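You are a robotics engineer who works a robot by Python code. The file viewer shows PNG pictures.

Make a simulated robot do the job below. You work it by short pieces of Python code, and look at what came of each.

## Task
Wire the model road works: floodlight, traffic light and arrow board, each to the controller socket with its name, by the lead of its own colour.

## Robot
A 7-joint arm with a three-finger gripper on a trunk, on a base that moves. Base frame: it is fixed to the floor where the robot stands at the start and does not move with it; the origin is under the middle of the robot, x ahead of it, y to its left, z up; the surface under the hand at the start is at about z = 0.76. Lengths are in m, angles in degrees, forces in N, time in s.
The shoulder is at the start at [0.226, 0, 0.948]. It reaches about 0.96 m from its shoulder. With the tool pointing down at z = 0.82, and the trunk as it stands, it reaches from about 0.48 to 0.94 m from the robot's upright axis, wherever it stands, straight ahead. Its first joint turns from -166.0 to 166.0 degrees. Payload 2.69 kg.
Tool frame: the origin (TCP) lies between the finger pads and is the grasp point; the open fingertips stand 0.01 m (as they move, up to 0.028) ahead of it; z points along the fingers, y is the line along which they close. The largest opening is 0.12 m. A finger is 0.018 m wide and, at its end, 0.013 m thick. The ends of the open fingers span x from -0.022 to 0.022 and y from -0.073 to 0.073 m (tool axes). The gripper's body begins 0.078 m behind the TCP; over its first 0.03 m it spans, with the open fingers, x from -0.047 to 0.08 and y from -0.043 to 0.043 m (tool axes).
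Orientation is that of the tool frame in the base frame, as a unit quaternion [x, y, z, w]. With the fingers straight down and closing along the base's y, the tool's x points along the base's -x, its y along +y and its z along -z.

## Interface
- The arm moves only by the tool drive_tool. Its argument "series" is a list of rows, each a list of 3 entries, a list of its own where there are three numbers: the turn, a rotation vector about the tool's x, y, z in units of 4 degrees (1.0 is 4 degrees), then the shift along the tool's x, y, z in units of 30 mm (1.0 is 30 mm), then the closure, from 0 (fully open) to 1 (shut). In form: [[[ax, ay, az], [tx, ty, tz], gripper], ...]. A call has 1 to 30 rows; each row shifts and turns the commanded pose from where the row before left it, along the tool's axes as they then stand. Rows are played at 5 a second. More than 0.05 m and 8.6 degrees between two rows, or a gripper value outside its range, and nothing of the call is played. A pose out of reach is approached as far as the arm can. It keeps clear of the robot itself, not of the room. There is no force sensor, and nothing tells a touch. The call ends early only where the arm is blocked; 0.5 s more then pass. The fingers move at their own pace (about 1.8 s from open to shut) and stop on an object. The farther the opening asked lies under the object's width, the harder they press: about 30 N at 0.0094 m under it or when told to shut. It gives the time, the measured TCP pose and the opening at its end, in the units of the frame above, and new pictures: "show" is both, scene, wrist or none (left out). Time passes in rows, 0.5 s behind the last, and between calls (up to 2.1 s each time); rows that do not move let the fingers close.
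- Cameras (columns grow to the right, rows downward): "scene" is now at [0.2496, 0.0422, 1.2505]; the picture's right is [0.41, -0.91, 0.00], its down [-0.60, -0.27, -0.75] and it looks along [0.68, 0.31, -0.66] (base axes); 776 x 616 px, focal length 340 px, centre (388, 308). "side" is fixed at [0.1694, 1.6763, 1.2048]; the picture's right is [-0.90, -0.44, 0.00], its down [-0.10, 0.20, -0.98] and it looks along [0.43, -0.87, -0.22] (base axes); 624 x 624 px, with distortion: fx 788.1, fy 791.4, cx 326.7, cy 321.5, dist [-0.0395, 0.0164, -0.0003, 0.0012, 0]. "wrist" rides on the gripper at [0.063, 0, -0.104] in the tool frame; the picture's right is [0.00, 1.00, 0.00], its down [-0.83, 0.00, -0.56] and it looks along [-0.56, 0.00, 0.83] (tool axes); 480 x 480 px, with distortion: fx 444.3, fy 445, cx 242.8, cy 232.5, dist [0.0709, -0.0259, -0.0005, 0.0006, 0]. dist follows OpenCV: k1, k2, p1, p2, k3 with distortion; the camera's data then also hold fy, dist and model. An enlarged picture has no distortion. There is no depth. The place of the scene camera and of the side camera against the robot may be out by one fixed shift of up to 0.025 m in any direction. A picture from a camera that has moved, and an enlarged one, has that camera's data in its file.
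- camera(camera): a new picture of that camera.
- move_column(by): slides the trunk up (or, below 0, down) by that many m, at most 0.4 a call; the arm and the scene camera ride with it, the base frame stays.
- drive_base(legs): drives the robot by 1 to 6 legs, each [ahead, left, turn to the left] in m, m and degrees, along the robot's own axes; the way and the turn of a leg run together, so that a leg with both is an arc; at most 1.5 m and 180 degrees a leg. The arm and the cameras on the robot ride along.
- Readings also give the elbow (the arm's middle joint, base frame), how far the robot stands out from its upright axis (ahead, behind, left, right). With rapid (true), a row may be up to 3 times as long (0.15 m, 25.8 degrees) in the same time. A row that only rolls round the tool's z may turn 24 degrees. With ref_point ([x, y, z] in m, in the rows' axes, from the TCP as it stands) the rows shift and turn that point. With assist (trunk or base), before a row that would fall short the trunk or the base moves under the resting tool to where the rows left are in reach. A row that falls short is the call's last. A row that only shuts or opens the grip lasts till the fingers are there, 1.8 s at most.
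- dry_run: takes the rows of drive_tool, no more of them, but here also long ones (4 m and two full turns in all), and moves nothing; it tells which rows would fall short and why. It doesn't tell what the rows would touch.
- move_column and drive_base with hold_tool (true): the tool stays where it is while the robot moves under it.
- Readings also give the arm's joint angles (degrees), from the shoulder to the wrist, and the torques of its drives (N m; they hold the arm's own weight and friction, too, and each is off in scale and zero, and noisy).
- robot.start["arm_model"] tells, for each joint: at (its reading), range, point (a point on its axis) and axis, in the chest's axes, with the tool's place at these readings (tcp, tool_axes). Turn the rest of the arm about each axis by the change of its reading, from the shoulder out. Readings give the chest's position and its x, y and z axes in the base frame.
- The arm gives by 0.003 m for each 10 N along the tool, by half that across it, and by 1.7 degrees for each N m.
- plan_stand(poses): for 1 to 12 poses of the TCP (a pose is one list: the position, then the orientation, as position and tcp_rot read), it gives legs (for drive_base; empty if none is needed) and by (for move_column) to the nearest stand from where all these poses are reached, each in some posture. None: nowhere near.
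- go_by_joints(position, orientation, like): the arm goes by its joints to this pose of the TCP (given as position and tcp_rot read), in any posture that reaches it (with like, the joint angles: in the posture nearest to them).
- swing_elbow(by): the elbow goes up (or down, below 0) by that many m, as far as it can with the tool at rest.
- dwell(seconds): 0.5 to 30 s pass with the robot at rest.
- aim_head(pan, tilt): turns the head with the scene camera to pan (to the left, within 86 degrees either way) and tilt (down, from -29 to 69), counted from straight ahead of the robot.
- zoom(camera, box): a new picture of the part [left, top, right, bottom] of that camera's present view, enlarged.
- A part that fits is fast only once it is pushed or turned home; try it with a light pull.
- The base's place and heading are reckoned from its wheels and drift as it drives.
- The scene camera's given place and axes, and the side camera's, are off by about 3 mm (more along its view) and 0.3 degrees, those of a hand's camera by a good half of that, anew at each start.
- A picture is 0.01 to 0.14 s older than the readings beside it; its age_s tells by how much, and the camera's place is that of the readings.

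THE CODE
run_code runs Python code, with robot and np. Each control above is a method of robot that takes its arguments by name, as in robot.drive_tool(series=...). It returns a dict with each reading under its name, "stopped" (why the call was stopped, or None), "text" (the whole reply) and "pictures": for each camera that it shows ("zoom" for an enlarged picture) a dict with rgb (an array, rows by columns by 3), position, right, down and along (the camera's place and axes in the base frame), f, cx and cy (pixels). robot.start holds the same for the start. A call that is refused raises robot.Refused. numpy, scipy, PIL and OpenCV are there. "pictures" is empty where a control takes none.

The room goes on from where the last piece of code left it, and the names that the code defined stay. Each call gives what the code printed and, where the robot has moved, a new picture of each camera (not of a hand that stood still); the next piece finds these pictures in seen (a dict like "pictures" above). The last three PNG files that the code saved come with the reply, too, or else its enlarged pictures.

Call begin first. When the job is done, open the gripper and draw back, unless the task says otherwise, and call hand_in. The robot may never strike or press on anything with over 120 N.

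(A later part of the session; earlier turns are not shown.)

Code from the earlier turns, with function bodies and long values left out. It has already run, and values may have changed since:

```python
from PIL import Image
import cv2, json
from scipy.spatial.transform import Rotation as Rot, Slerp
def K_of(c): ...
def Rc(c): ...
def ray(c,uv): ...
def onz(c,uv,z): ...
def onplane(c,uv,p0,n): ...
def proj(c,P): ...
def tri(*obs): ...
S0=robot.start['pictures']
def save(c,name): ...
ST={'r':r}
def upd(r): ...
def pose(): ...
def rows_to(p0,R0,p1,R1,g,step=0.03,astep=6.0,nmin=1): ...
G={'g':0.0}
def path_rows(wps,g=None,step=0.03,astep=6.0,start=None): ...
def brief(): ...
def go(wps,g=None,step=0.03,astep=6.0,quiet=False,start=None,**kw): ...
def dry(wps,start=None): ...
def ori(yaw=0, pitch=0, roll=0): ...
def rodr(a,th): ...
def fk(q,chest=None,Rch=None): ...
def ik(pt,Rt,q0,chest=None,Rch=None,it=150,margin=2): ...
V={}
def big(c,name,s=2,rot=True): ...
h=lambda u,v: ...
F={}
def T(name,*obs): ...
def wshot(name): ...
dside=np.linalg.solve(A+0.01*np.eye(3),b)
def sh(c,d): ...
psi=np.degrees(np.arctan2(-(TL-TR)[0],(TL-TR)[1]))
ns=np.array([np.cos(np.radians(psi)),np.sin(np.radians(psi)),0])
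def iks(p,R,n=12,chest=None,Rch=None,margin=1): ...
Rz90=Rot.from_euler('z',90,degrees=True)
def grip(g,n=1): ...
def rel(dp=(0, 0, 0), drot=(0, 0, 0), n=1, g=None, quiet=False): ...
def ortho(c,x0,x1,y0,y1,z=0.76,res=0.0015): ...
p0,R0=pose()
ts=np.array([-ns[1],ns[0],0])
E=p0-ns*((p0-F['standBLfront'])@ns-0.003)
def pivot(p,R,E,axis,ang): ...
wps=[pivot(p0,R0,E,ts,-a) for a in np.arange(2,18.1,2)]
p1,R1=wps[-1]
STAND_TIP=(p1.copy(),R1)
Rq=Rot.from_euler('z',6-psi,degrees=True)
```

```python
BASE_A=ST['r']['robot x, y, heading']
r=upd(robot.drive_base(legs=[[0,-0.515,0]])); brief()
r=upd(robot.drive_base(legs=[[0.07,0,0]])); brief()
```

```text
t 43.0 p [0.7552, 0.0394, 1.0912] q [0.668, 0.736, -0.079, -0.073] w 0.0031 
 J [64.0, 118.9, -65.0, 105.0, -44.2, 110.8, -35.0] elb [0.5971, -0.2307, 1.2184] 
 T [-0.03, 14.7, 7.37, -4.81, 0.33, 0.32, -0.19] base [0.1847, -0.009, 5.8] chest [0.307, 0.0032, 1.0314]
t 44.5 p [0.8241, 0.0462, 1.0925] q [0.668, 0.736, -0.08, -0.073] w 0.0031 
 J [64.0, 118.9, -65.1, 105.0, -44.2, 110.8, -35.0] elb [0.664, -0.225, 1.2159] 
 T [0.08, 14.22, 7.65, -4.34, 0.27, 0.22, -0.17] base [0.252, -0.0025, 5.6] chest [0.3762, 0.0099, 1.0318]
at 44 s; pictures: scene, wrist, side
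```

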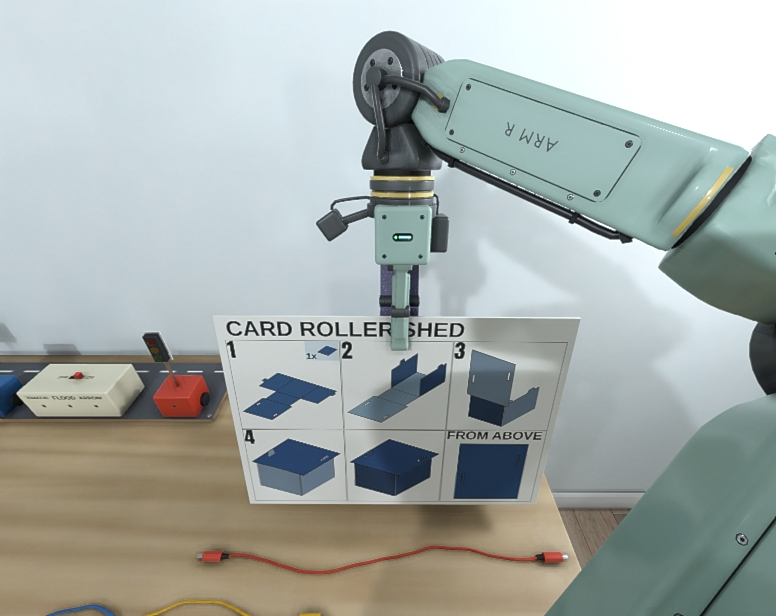

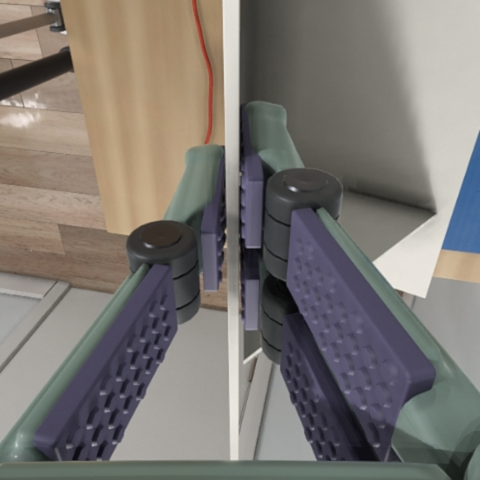

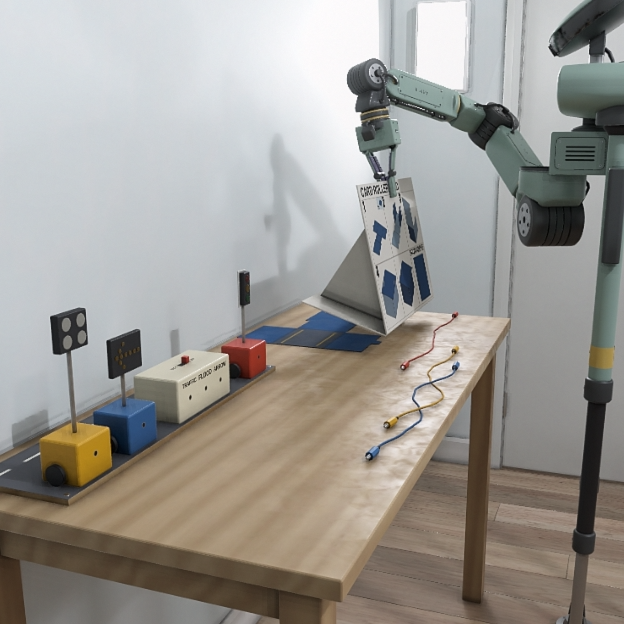

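```python
p2,R2=pose()
yy=R2.apply([0,1,0]);n2=np.array([yy[0],yy[1],0]);n2/=np.linalg.norm(n2);t2=np.array([-n2[1],n2[0],0]);print(n2)
off=(STAND_TIP[0]-E)@ns
p2d=np.array([p2[0],p2[1],STAND_TIP[0][2]]);E2=p2d-off*n2;E2[2]=0.76;print(off,E2)
wps=[(p2d,R2)]+[pivot(p2d,R2,E2,t2,a) for a in np.linspace(2,17.5,9)]
dry(wps)
go(wps[:1],step=0.008)
go(wps[1:],step=0.02,astep=3)
z=robot.zoom(camera='side', box=[280,260,470,380])['pictures']['zoom']
```

```text
[0.9953 0.0967 0.    ]
0.0572591052246301 [0.7671 0.0407 0.76  ]
every row is in reach
err mm [ 0.4    -0.3    -0.9738] deg [-0.0927  0.0674 -0.0759]
t 46.2 p [0.8245, 0.0459, 1.0467] q [0.669, 0.736, -0.081, -0.073] w 0.0031 
 J [64.6, 115.5, -68.1, 110.2, -47.7, 106.8, -34.0] elb [0.6691, -0.2355, 1.196] 
 T [-0.23, 15.0, 7.88, -4.65, 0.39, 0.36, -0.19] base [0.2523, -0.0024, 5.6] chest [0.3767, 0.0099, 1.0318]
err mm [ 0.538   1.7909 -0.0412] deg [ 0.0914 -0.1495  0.2269]
t 48.4 p [0.9081, 0.0561, 1.0171] q [0.648, 0.717, -0.19, -0.173] w 0.0031 
 J [46.1, 115.6, -89.6, 84.3, -44.3, 115.4, -45.9] elb [0.7441, -0.1624, 1.1923] 
 T [0.56, 18.6, 7.82, -2.44, 0.54, 0.43, -0.2] base [0.2524, -0.0024, 5.6] chest [0.3749, 0.0117, 1.0338]
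at 48 s; pictures: scene, wrist, side, 067_zoom.png
```

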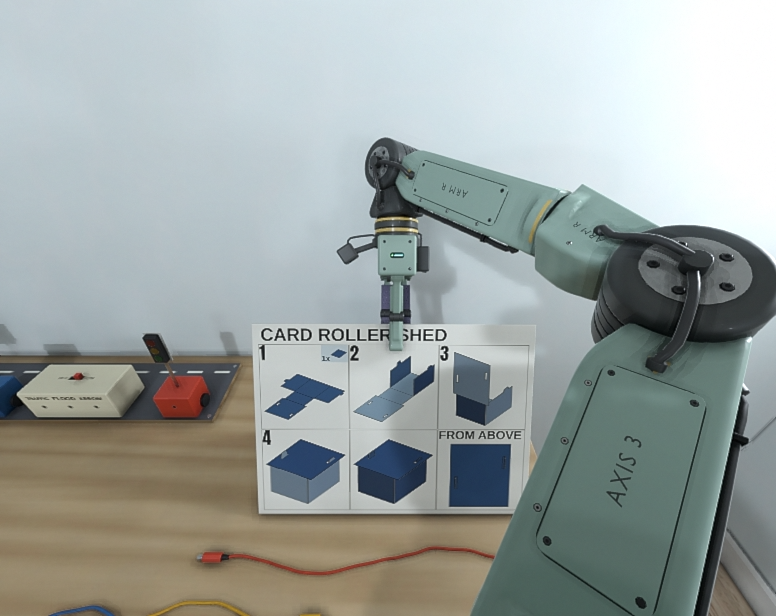

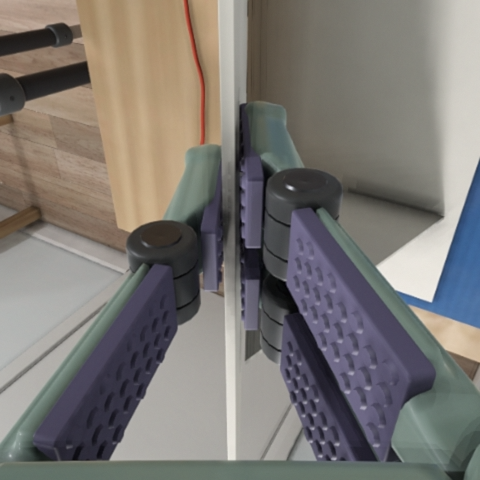

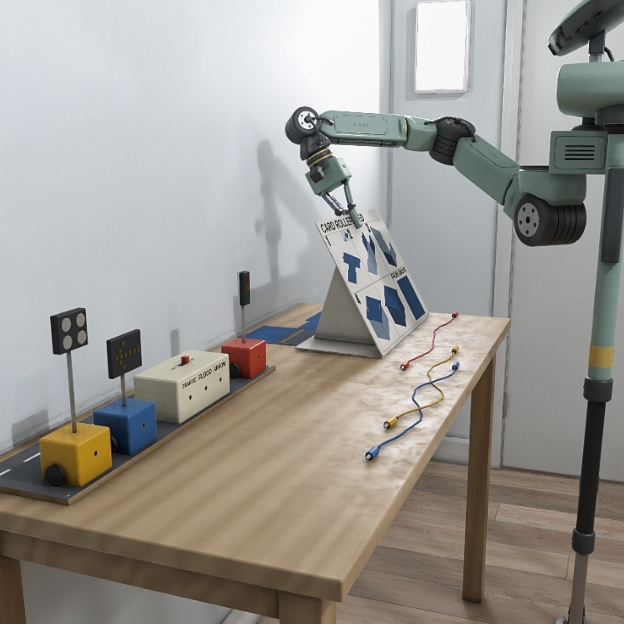

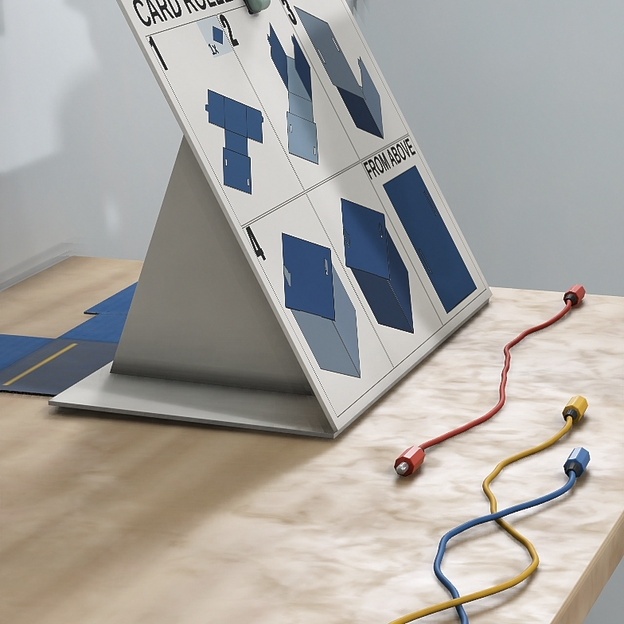

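```python
PARK=dict(pose=pose(),base=ST['r']['robot x, y, heading'],scene=seen['scene'],wrist=seen['wrist'],J=ST['r']['joint angles'])
grip(0.4)
pk,Rk=pose()
ps2=np.degrees(np.arctan2(n2[1],n2[0]))
Ck=pk-Rk.apply([0,0,0.012])
wp=[(Ck+0.003*n2+[0,0,0.02],ori(ps2,-20)*Rz90),(Ck+0.012*n2+[0,0,0.07],ori(ps2,-12)*Rz90)]
dry(wp)
go(wp,step=0.015,astep=3)
PARK['w_above']=robot.camera(camera='wrist')['pictures']['wrist'];PARK['p_above']=pose()
```

```text
every row is in reach
err mm [ 0.0378 -0.5225 -0.4238] deg [-0.0862  0.1836 -0.0818]
t 51.6 p [0.9247, 0.0576, 1.0981] q [0.669, 0.736, -0.079, -0.071] w 0.0716 
 J [50.4, 121.7, -77.8, 83.9, -50.3, 112.7, -46.4] elb [0.7151, -0.1701, 1.2254] 
 T [0.11, 17.48, 6.7, -3.55, 0.18, 0.24, -0.11] base [0.2524, -0.0024, 5.6] chest [0.376, 0.0101, 1.0302]
at 52 s; pictures: scene, wrist, side
```

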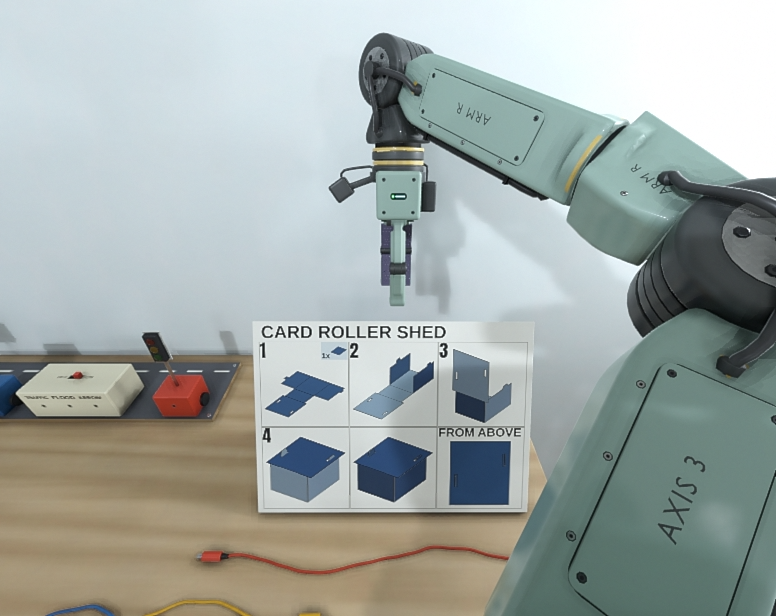

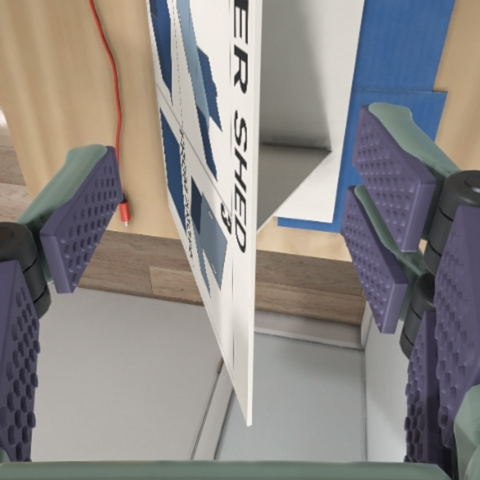

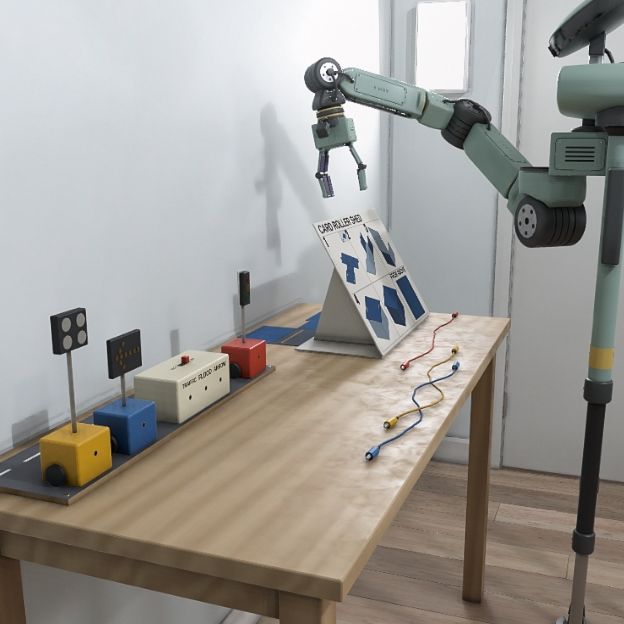

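```python
r=upd(robot.drive_base(legs=[[-0.12,0,0],[0,0.46,0]])); brief()
pb=np.array([0.598,0.26,0.7665])
R=ori(-84,0)
wp=[([0.66,0.40,1.0],ori(-84,-5)),(pb+[0,0,0.10],R)]
dry(wp)
```

```text
t 56.4 p [0.756, 0.5134, 1.0976] q [0.669, 0.736, -0.081, -0.071] w 0.0716 
 J [50.3, 121.7, -77.9, 83.8, -50.3, 112.7, -46.4] elb [0.5463, 0.289, 1.2264] 
 T [0.39, 17.33, 6.67, -3.91, 0.17, 0.32, -0.13] base [0.0799, 0.4532, 5.7] chest [0.2072, 0.4683, 1.0304]
every row is in reach
at 56 s; pictures: scene, wrist, side
```

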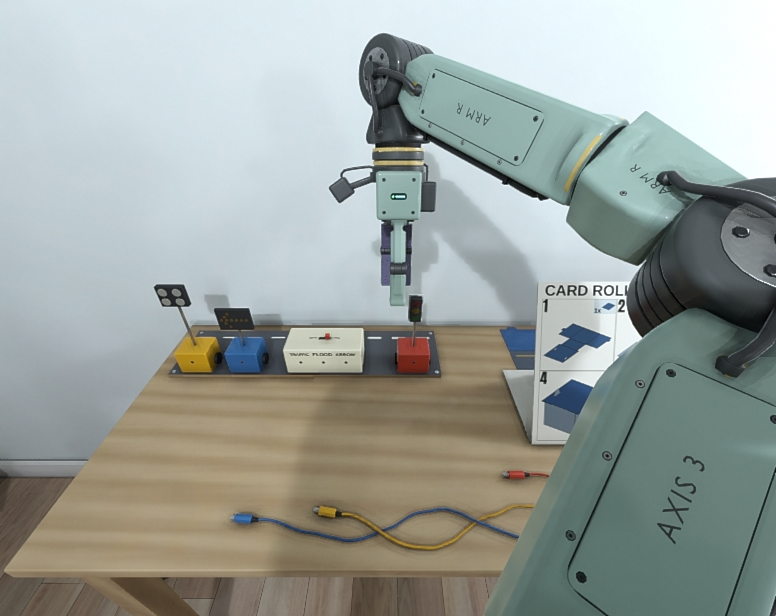

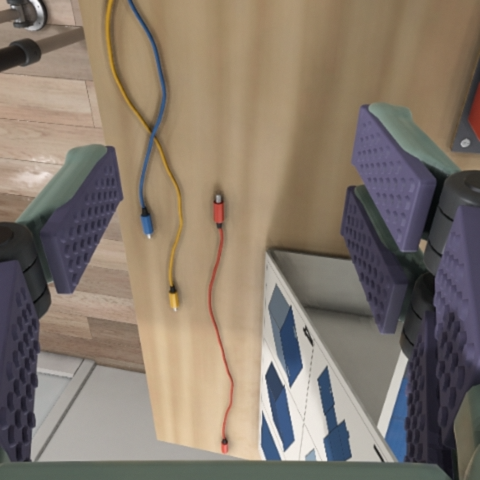

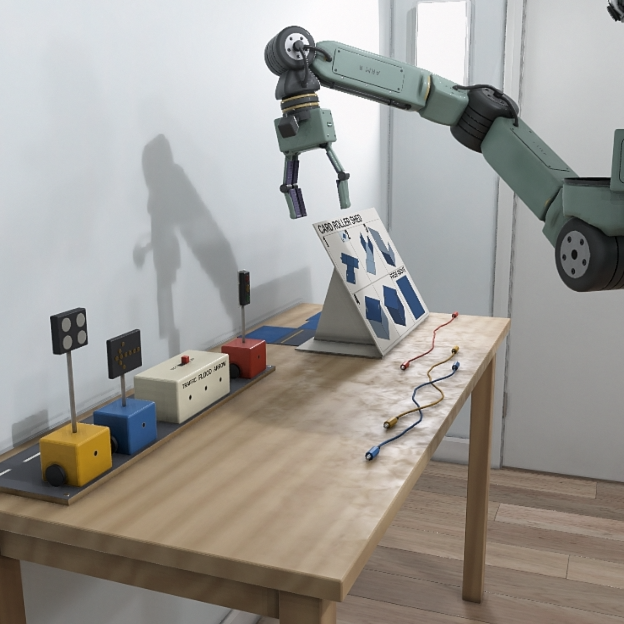

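```python
HD=5.5
def mframe(hd=None):
    hd=HD if hd is None else hd
    a=np.radians(hd);return np.array([np.cos(a),np.sin(a),0]),np.array([-np.sin(a),np.cos(a),0]),np.array([0,0,1.])
nu,nv,nw=mframe()
def M(u,v,w): return u*nu+v*nv+w*nw
def zoom_at(cam,P,half=40,c=None):
    c=c or robot.camera(camera=cam)['pictures'][cam]
    u,v=proj(c,P)[0];H,W=c['rgb'].shape[:2]
    u=float(np.clip(u,half,W-half));v=float(np.clip(v,half,H-half))
    return robot.zoom(camera=cam,box=[int(u-half),int(v-half),int(u-half)+2*half,int(v-half)+2*half])['pictures']['zoom']
wp=[([0.74,0.60,0.98],ori(-40,10)),(F['FLOOD']+M(-0.10,0,0.05),ori(HD,25))]
dry(wp)
go(wp,g=0.2)
wshot('c1')
ZC={}
for k in ['TRAFFIC','FLOOD','ARROW']: ZC[k,'c1']=zoom_at('wrist',F[k],40,V['c1'])
Image.fromarray(np.hstack([ZC[k,'c1']['rgb'] for k in ['ARROW','FLOOD','TRAFFIC']])).save('a.png')
print({a:b for a,b in ZC['FLOOD','c1'].items() if a!='rgb'})
```

```text
every row is in reach
err mm [1.3259 0.0192 0.17  ] deg [ 0.167  -0.3108  0.167 ]
t 60.3 p [0.7843, 0.6693, 0.8542] q [-0.048, 0.975, 0.012, 0.219] w 0.0954 
 J [40.2, 101.8, -90.7, 119.9, -105.2, 79.5, -97.1] elb [0.6181, 0.3073, 1.1035] 
 T [0.78, 16.52, 9.0, -1.3, -0.78, -0.23, -0.12] base [0.0799, 0.4528, 5.7] chest [0.2069, 0.4663, 1.0293]
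{'position': array([0.683 , 0.6599, 0.9239]), 'right': array([-0.1018,  0.9948,  0.0001]), 'down': array([0.5129, 0.0524, 0.8568]), 'along': array([ 0.8523,  0.0872, -0.5155]), 'f': 2668.1, 'cx': 256.6, 'cy': 236.7, 'age_s': 0.04}
at 60 s; pictures: scene, wrist, side, a.png
```

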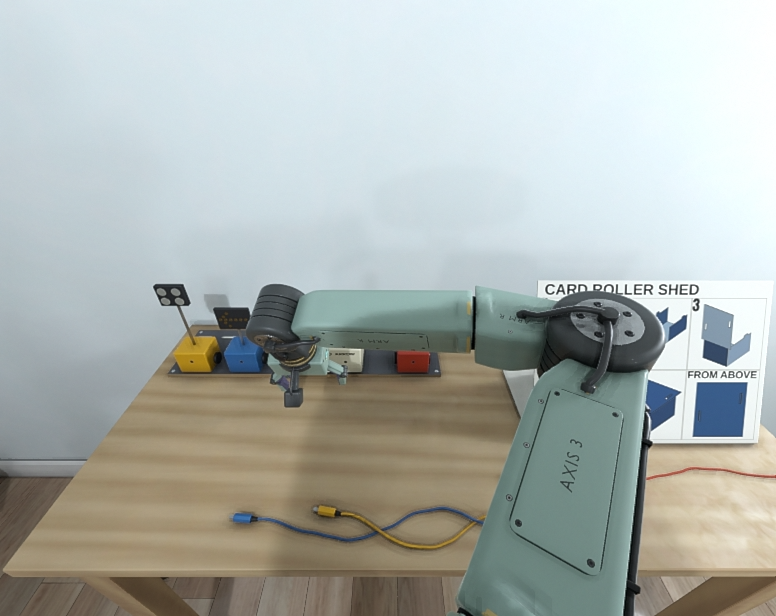

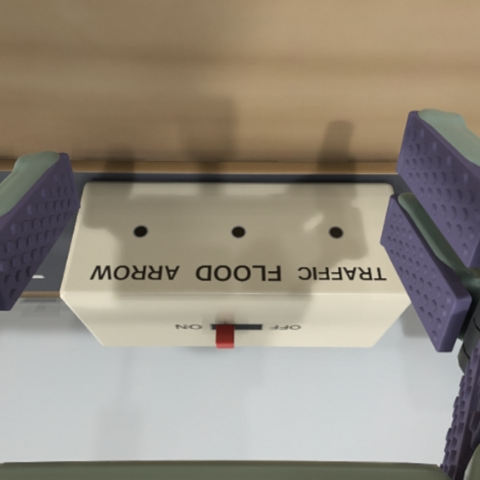

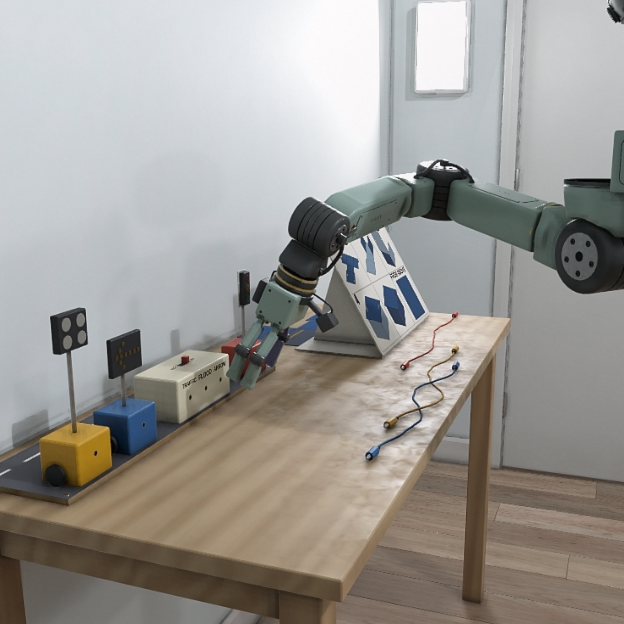

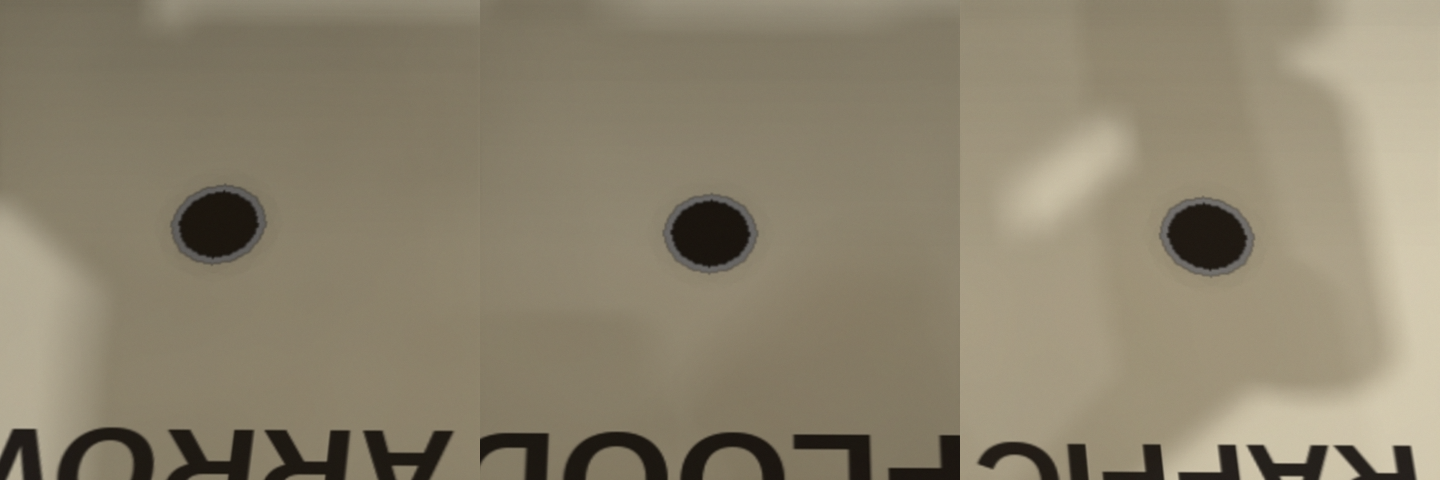

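```python
from scipy import ndimage as ndi
def find_hole(c,P,rad=None):
    g=c['rgb'].astype(float).max(2);g=ndi.gaussian_filter(g,1.0)
    u,v=proj(c,P)[0]
    dist=np.linalg.norm(np.array(P)-c['position']);rp=0.0035*c['f']/dist
    best=None
    yy,xx=np.mgrid[:g.shape[0],:g.shape[1]]
    win=np.hypot(xx-u,yy-v)<(rad or 2.2)*rp
    lo=np.percentile(g[win],1);hi=np.percentile(g[win],75)
    lab,n=ndi.label(g<lo+0.35*(hi-lo))
    for i in range(1,n+1):
        m=lab==i;a=m.sum()
        if a<0.15*np.pi*rp*rp or a>1.7*np.pi*rp*rp: continue
        cy,cx=ndi.center_of_mass(m);d=np.hypot(cx-u,cy-v)
        if best is None or d<best[0]: best=(d,cx,cy,a/(np.pi*rp*rp))
    return None if best is None else (best[1],best[2])
OBS={k:[] for k in ['TRAFFIC','FLOOD','ARROW','red','blue','yellow']}
for k in ['TRAFFIC','FLOOD','ARROW']: OBS[k].append((ZC[k,'c1'],find_hole(ZC[k,'c1'],F[k]),pose()))
def survey(keys):
    c=robot.camera(camera='wrist')['pictures']['wrist']
    for k in keys:
        u,v=proj(c,F[k])[0]
        if not(30<u<450 and 30<v<440): continue
        z=zoom_at('wrist',F[k],40,c);uv=find_hole(z,F[k]);print(k,uv,proj(z,F[k])[0])
        if uv: OBS[k].append((z,uv,pose()))
K3=['TRAFFIC','FLOOD','ARROW']
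for wp in [(F['FLOOD']+M(-0.055,0,0.045),ori(HD,0)),(F['FLOOD']+M(-0.09,-0.06,0.05),ori(HD+20,10)),(F['FLOOD']+M(-0.09,0.06,0.05),ori(HD-25,10))]:
    go([wp],g=0.0);survey(K3)
for k in K3: T(k,*[(o[0],o[1]) for o in OBS[k]])
```

```text
err mm [-0.367   1.6061  0.37  ] deg [ 0.0925  0.4633 -0.1128]
t 61.6 p [0.8274, 0.6752, 0.8494] q [-0.047, 0.999, 0.001, -0.004] w 0.1197 
 J [30.0, 98.1, -90.0, 89.6, -81.5, 90.1, -120.1] elb [0.6446, 0.3586, 1.0773] 
 T [0.06, 20.93, 8.72, -1.0, 0.04, 0.05, -0.13] base [0.0799, 0.4528, 5.7] chest [0.2072, 0.4664, 1.0292]
TRAFFIC (np.float64(247.20602409638553), np.float64(200.23084337349397)) [244.7551 241.8245]
FLOOD (np.float64(233.04254290548707), np.float64(199.69422286681169)) [242.3801 243.9481]
ARROW (np.float64(222.5360114095555), np.float64(187.62491086284763)) [241.9457 239.9312]
err mm [ 0.6212 -2.0155  0.17  ] deg [-0.2084 -0.287   0.1169]
t 62.8 p [0.7993, 0.6085, 0.8542] q [-0.221, 0.971, 0.017, 0.087] w 0.1197 
 J [46.7, 98.1, -87.2, 109.6, -88.8, 82.8, -136.3] elb [0.599, 0.2682, 1.083] 
 T [-0.59, 18.41, 8.6, -1.57, -0.16, -0.14, -0.13] base [0.0799, 0.4528, 5.7] chest [0.2071, 0.4664, 1.0293]
TRAFFIC (np.float64(270.1941301272984), np.float64(224.5862800565771)) [245.852  244.5996]
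FLOOD (np.float64(260.60719685515573), np.float64(218.22316298760205)) [242.5387 242.1722]
ARROW (np.float64(256.7448024948025), np.float64(212.78586278586278)) [245.0886 246.3351]
err mm [ 1.0226  0.537  -0.43  ] deg [ 0.1742  0.3074 -0.3642]
t 64.8 p [0.7882, 0.7305, 0.8536] q [0.172, 0.982, -0.014, 0.083] w 0.1197 
 J [24.4, 101.6, -91.7, 98.9, -88.3, 88.2, -80.0] elb [0.6525, 0.3948, 1.1004] 
 T [0.59, 19.99, 9.28, -1.24, -0.41, -0.09, -0.17] base [0.0799, 0.4528, 5.7] chest [0.207, 0.4662, 1.0293]
TRAFFIC (np.float64(212.408915228034), np.float64(209.37825302757022)) [240.84   242.1784]
FLOOD (np.float64(204.79422718808195), np.float64(214.09621353196772)) [240.9314 243.4122]
ARROW (np.float64(200.38691588785048), np.float64(212.10429906542055)) [241.7905 244.3965]
TRAFFIC [0.8731 0.7276 0.805 ] [0.8 0.1 0.1 0.9]
FLOOD [0.8776 0.6777 0.8052] [0.7 0.1 0.1 0.8]
ARROW [0.882  0.628  0.8055] [0.6 0.2 0.1 0.8]
at 65 s; pictures: scene, wrist, side, 096_zoom.png, 097_zoom.png, 098_zoom.png
```

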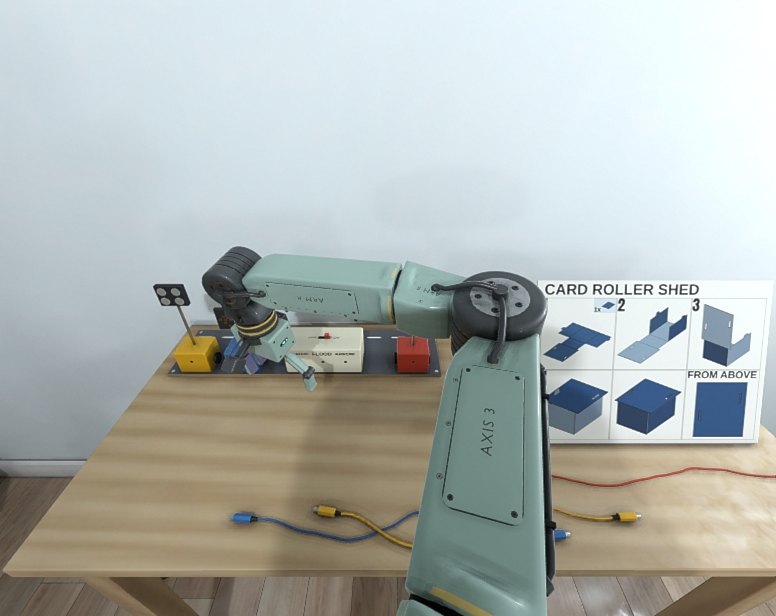

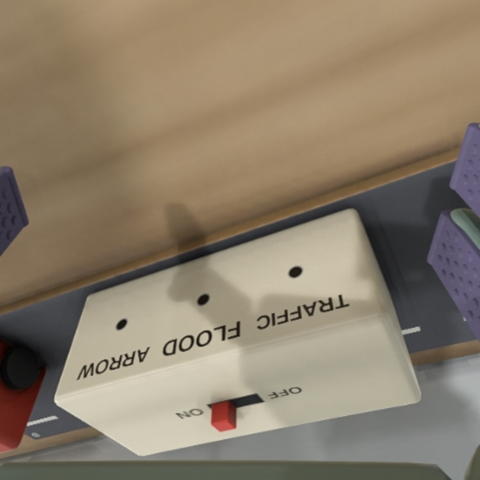

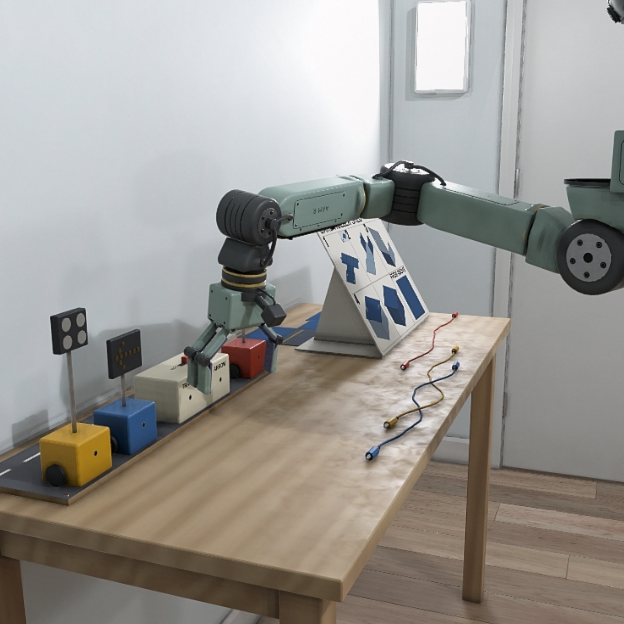

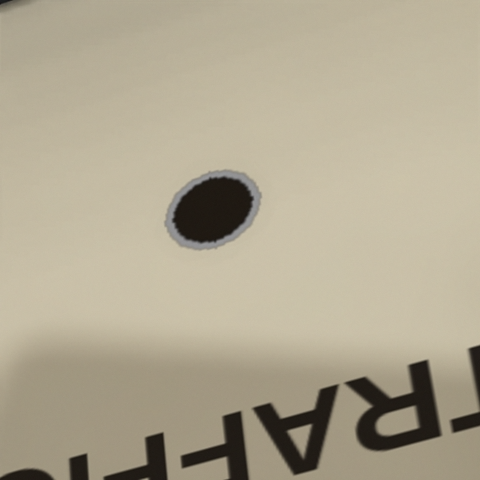

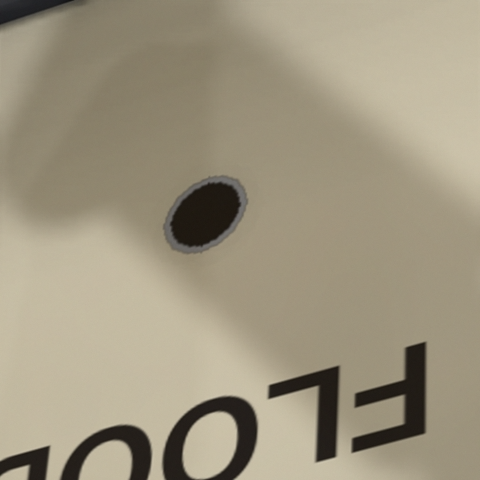

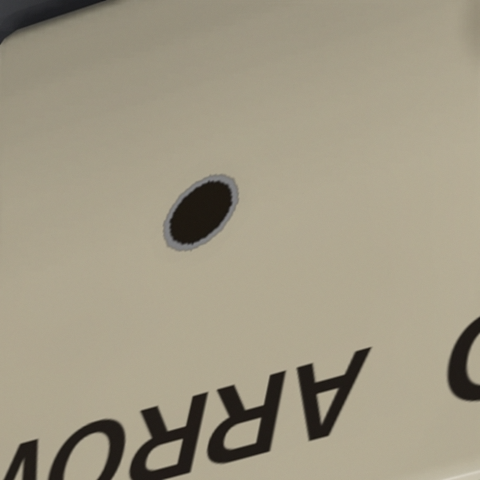

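```python
HD=5.1;nu,nv,nw=mframe()
pb=np.array([0.594,0.26,0.7665])
wp=[([0.72,0.55,0.93],ori(-50,0)),(pb+[0,0.0,0.075],ori(-84,0))]
dry(wp)
go(wp,g=0.7)
wshot('p1');z=zoom_at('wrist',pb,80,V['p1']);V['p1z']=z
big(z,'a.png')
```

```text
every row is in reach
err mm [ 0.6 -3.5  1.2] deg [-0.4004 -0.1021  0.1619]
t 68.9 p [0.5946, 0.2565, 0.8427] q [0.668, 0.744, -0.002, 0.003] w 0.036 
 J [108.5, 93.7, -83.5, 130.8, -83.3, 92.6, -67.9] elb [0.2626, 0.1175, 1.0574] 
 T [-0.17, 15.09, 7.59, -0.73, -0.15, 0.09, -0.11] base [0.0799, 0.4529, 5.7] chest [0.2069, 0.4661, 1.0315]
at 69 s; pictures: scene, wrist, side, a.png
```

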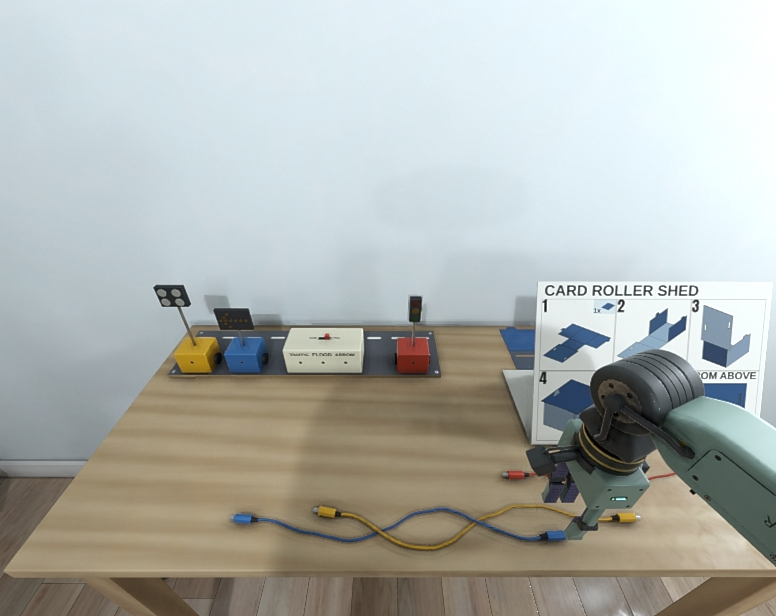

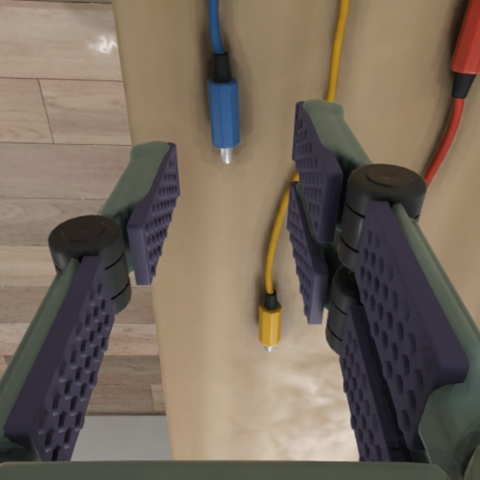

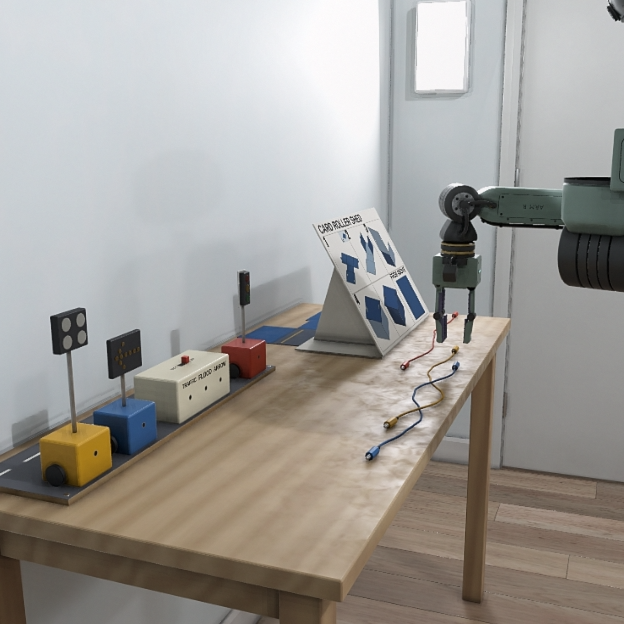

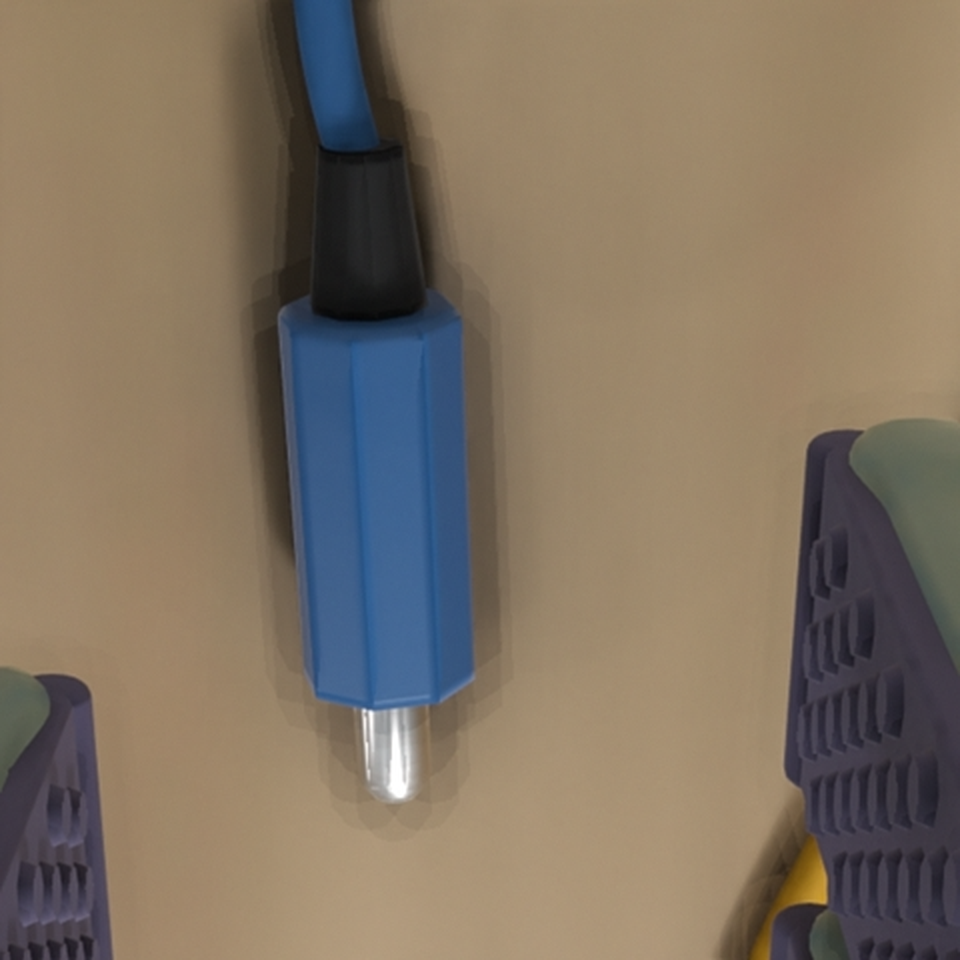

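```python
z=V['p1z']
print({a:b for a,b in z.items() if a!='rgb'})
tr_=onz(z,h(388,338),0.7725);tf_=onz(z,h(405,705),0.7725)
tp_=onz(z,h(396,803),0.7662);rl_=onz(z,h(360,148),0.7662)
print(tr_,tf_,tp_,rl_)
print('body',np.linalg.norm(tr_-tf_),'pin',np.linalg.norm((tp_-tf_)[:2]),'relief',np.linalg.norm((rl_-tr_)[:2]))
print('width',np.linalg.norm(onz(z,h(291,500),0.7662)-onz(z,h(468,490),0.7662)),'pin dia',np.linalg.norm(onz(z,h(356,725),0.7662)-onz(z,h(430,720),0.7662)),'cable',np.linalg.norm(onz(z,h(297,20),0.764)-onz(z,h(354,20),0.764)))
d=tf_-tr_;print('yaw',np.degrees(np.arctan2(d[1],d[0])))
def intool(c,pp=None):
    p,R=pp or pose();c=dict(c)
    c['position']=R.inv().apply(np.array(c['position'])-p)
    for k in ['right','down','along']: c[k]=R.inv().apply(c[k])
    return c
zt=intool(z);print(zt['position'],zt['right'],zt['down'],zt['along'])
# finger pad tip corners on planes x=const
for nm,uv,x in [('single rear tip',h(90,683),0.009),('rear finger rear tip',h(810,437),0.022),('rear finger front tip',h(788,778),0.004)]:
    print(nm,onplane(zt,uv,[x,0,0],[1,0,0]),onplane(zt,uv,[0,0,0.028],[0,0,1]))
```

```text
{'position': array([0.5878, 0.3208, 0.947 ]), 'right': array([0.9938, 0.1116, 0.0002]), 'down': array([ 0.0923, -0.8228,  0.5609]), 'along': array([ 0.0627, -0.5573, -0.828 ]), 'f': 1336.8, 'cx': 245.3, 'cy': 606.5, 'age_s': 0.016}
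[0.5868 0.2704 0.7725] [0.5903 0.2453 0.7725] [0.5904 0.2348 0.7662] [0.5839 0.2804 0.7662]
body 0.025342366809149638 pin 0.01052557243413233 relief 0.0104280741009982
width 0.012266732393665202 pin dia 0.005397308715623762 cable 0.00361797180918677
yaw -82.1482750393923
[ 0.0639  0.0002 -0.1048] [0.0043 1.     0.0008] [-0.8319  0.004  -0.555 ] [-0.5549  0.0017  0.832 ]
single rear tip [ 0.009  -0.0207  0.0277] [ 0.0089 -0.0208  0.028 ]
rear finger rear tip [0.022  0.0163 0.0283] [0.0221 0.0163 0.028 ]
rear finger front tip [0.004  0.0163 0.0272] [0.0036 0.0164 0.028 ]
at 69 s; pictures: none, as the robot has not moved
```

```python
def P(): return np.array(ST['r']['position'])
pc,Rcmd=ST['cmd']
upd(robot.dwell(seconds=1.0));print('after dwell',(P()-pc)*1000)
grip(G['g']);print('after zero row',(P()-pc)*1000)
for d in [(0,0.002,0),(0,0.001,0),(0,0.001,0),(0,0.001,0),(0,-0.001,0),(0,-0.001,0),(0,-0.001,0),(0,0,-0.001),(0,0,-0.001),(0,0,-0.001),(0,0,0.001),(0,0,0.001),(0,0,0.001),(0.001,0,0),(0.001,0,0),(-0.001,0,0),(-0.001,0,0)]:
    rel(d,quiet=True);print(d,(P()-pc)*1000,np.degrees((pose()[1]*Rcmd.inv()).as_rotvec()).round(2))
```

```text
after dwell [ 0.7 -3.4  1.3]
after zero row [ 0.7 -3.4  1.3]
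(0, 0.002, 0) [ 1.1 -1.5  1.5] [-0.48 -0.19  0.32]
(0, 0.001, 0) [0.9 0.6 1.1] [-0.48 -0.19  0.32]
(0, 0.001, 0) [0.  2.  1.5] [-0.48 -0.19  0.32]
(0, 0.001, 0) [ 0.1  2.6 -0.7] [-0.4  -0.1   0.32]
(0, -0.001, 0) [-0.3  2.1 -0.2] [-0.48 -0.19  0.32]
(0, -0.001, 0) [-0.1  1.3  0.1] [-0.48 -0.19  0.32]
(0, -0.001, 0) [0.1 0.9 1.8] [-0.48 -0.19  0.32]
(0, 0, -0.001) [-0.8  0.9 -0.6] [-0.4  -0.1   0.32]
(0, 0, -0.001) [ 1.   0.8 -1. ] [-0.4  -0.1   0.32]
(0, 0, -0.001) [ 1.3  0.9 -2.7] [-0.4  -0.1   0.32]
(0, 0, 0.001) [ 0.4  0.8 -0.7] [-0.48 -0.19  0.32]
(0, 0, 0.001) [0.4 0.8 0.4] [-0.48 -0.19  0.32]
(0, 0, 0.001) [0.6 0.  1.6] [-0.48 -0.19  0.32]
(0.001, 0, 0) [ 0.6 -0.1  1.5] [-0.48 -0.19  0.32]
(0.001, 0, 0) [1.5 1.2 0.2] [-0.48 -0.19  0.32]
(-0.001, 0, 0) [1.5 1.2 0.2] [-0.48 -0.19  0.32]
(-0.001, 0, 0) [-0.2  1.2  1.3] [-0.48 -0.19  0.32]
at 79 s; pictures: scene, wrist, side
```

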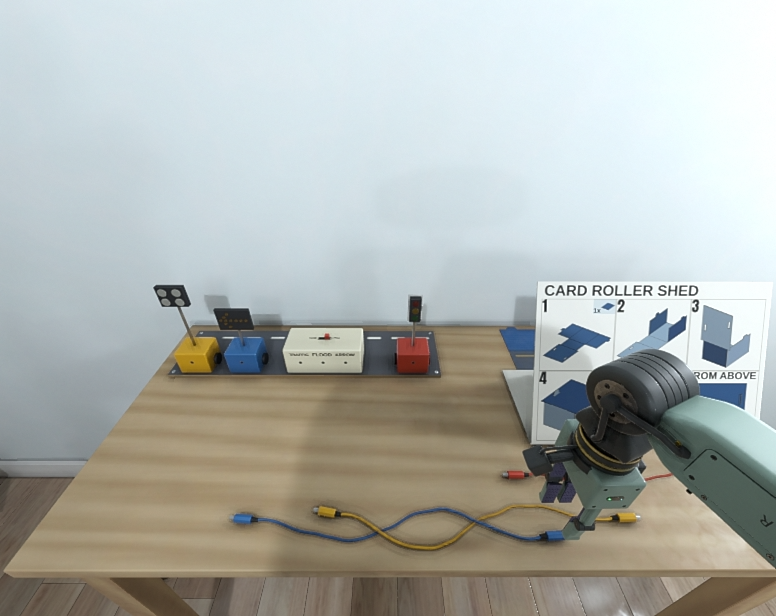

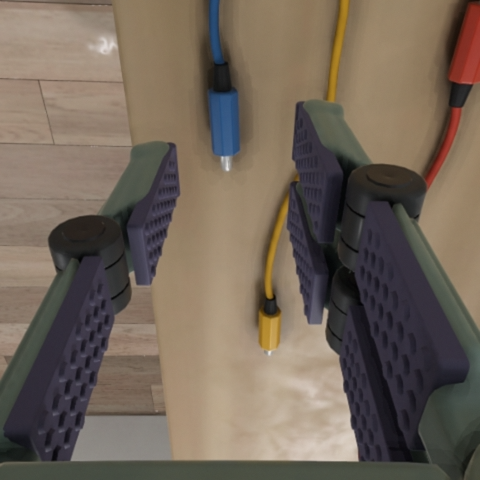

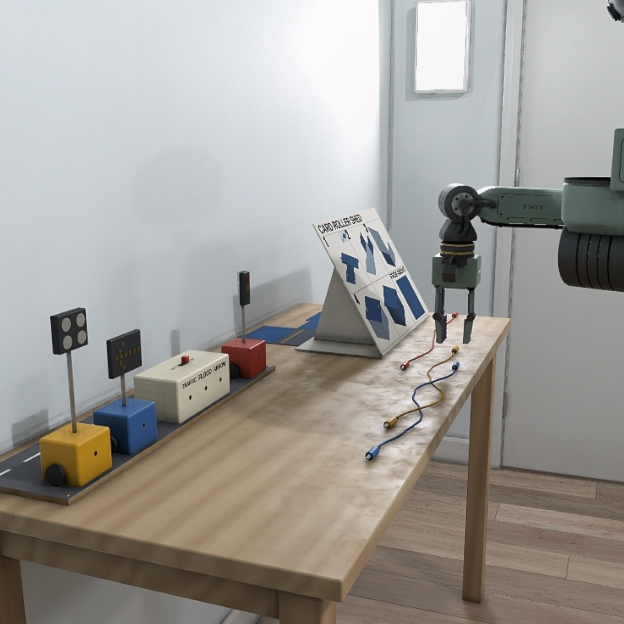

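```python
CM={'p':P().copy(),'R':pose()[1]}
def sync(a=1.0):
    p,R=pose();CM['p']=CM['p']+a*(p-CM['p']);CM['R']=Rot.from_rotvec(a*(R*CM['R'].inv()).as_rotvec())*CM['R']
def mv(wps,g=None,step=0.03,astep=6.0,a=0.4,quiet=False,**kw):
    rows,p,R=path_rows(wps,g,step,astep,(CM['p'],CM['R']))
    if g is not None: G['g']=g
    ok=True
    for i in range(0,len(rows),30):
        r=upd(robot.drive_tool(series=rows[i:i+30],**kw))
        if r.get('stopped') or 'short' in r['text']: print(r['text'][:400]);ok=False;break
    pm,Rm=pose();e=(pm-p)*1000;er=np.degrees((Rm*R.inv()).as_rotvec())
    CM['p'],CM['R']=p,R
    if not ok: sync(1.0)
    elif a: sync(a)
    if not quiet: print('err mm',e.round(1),'deg',er.round(2),'p',pm,'w',r['gripper_width'],'J',np.round(r['joint angles']).astype(int).tolist(),'T',r['joint torques'])
    return ok
def mrel(dp,drot=(0,0,0),**kw):
    return mv([(CM['p']+np.array(dp,float),Rot.from_rotvec(np.radians(drot))*CM['R'])],**kw)
def dr(wps): 
    rows,p,R=path_rows(wps,None,0.2,30,(CM['p'],CM['R']));r=robot.dry_run(series=rows);print(r['text']);return r['text'].startswith('every')
def wc(c):
    c=dict(c);c['position']=np.array(c['position'])+0.0022*np.array(c['right']);return c
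sync()
zc=wc(V['p1z'])
tf_=onz(zc,h(405,705),0.772);tr_=onz(zc,h(388,338),0.772);tp_=onz(zc,h(396,803),0.766);rl_=onz(zc,h(360,148),0.766)
d=tp_-rl_;yaw=np.degrees(np.arctan2(d[1],d[0]));print(tf_,tr_,yaw)
def grasp_pose(front,yaw,pitch=0,gap=0.001,clear=0.001,zt=0.760):
    # front: xy of the plug body's front face centre; finger's front edge stays `gap` behind it
    R=ori(yaw,pitch);th=np.radians(pitch);e=np.array([np.cos(np.radians(yaw)),np.sin(np.radians(yaw)),0])
    p=np.array([front[0],front[1],0])-e*(gap+0.022*np.cos(th)+0.028*np.sin(th))
    p[2]=zt+clear+0.028*np.cos(th)+0.022*abs(np.sin(th))
    return p,R
pg,Rgp=grasp_pose(tf_,-82.0)
print(pg)
mv([(pg+[0,0,0.02],Rgp)],g=0.78)
mv([(pg+[0,0,0.004],Rgp)],step=0.006)
wshot('p2');z=zoom_at('wrist',tf_+[0,0.01,0],80,V['p2']);V['p2z']=z
zs=zoom_at('side',tf_-dside,30)
Image.fromarray(z['rgb']).resize((960,960),Image.LANCZOS).save('a.png');save(zs,'b.png')
```

```text
[0.5924 0.2453 0.772 ] [0.589  0.2705 0.772 ] -81.85873310472803
[0.5892 0.2681 0.789 ]
err mm [-0.4  0.7  0.6] deg [ 0.16  0.01 -0.13] p [0.5888 0.2688 0.8096] w 0.0267 J [109, 92, -87, 133, -87, 91, -68] T [-0.24, 14.0, 7.36, -0.13, -0.09, -0.1, -0.16]
err mm [ 0.6 -0.1 -0.2] deg [ 0.16  0.01 -0.13] p [0.5898 0.268  0.7928] w 0.0267 J [109, 91, -90, 133, -89, 90, -68] T [0.33, 14.63, 7.65, 0.2, -0.13, -0.07, -0.1]
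at 81 s; pictures: scene, wrist, side, a.png, b.png
```

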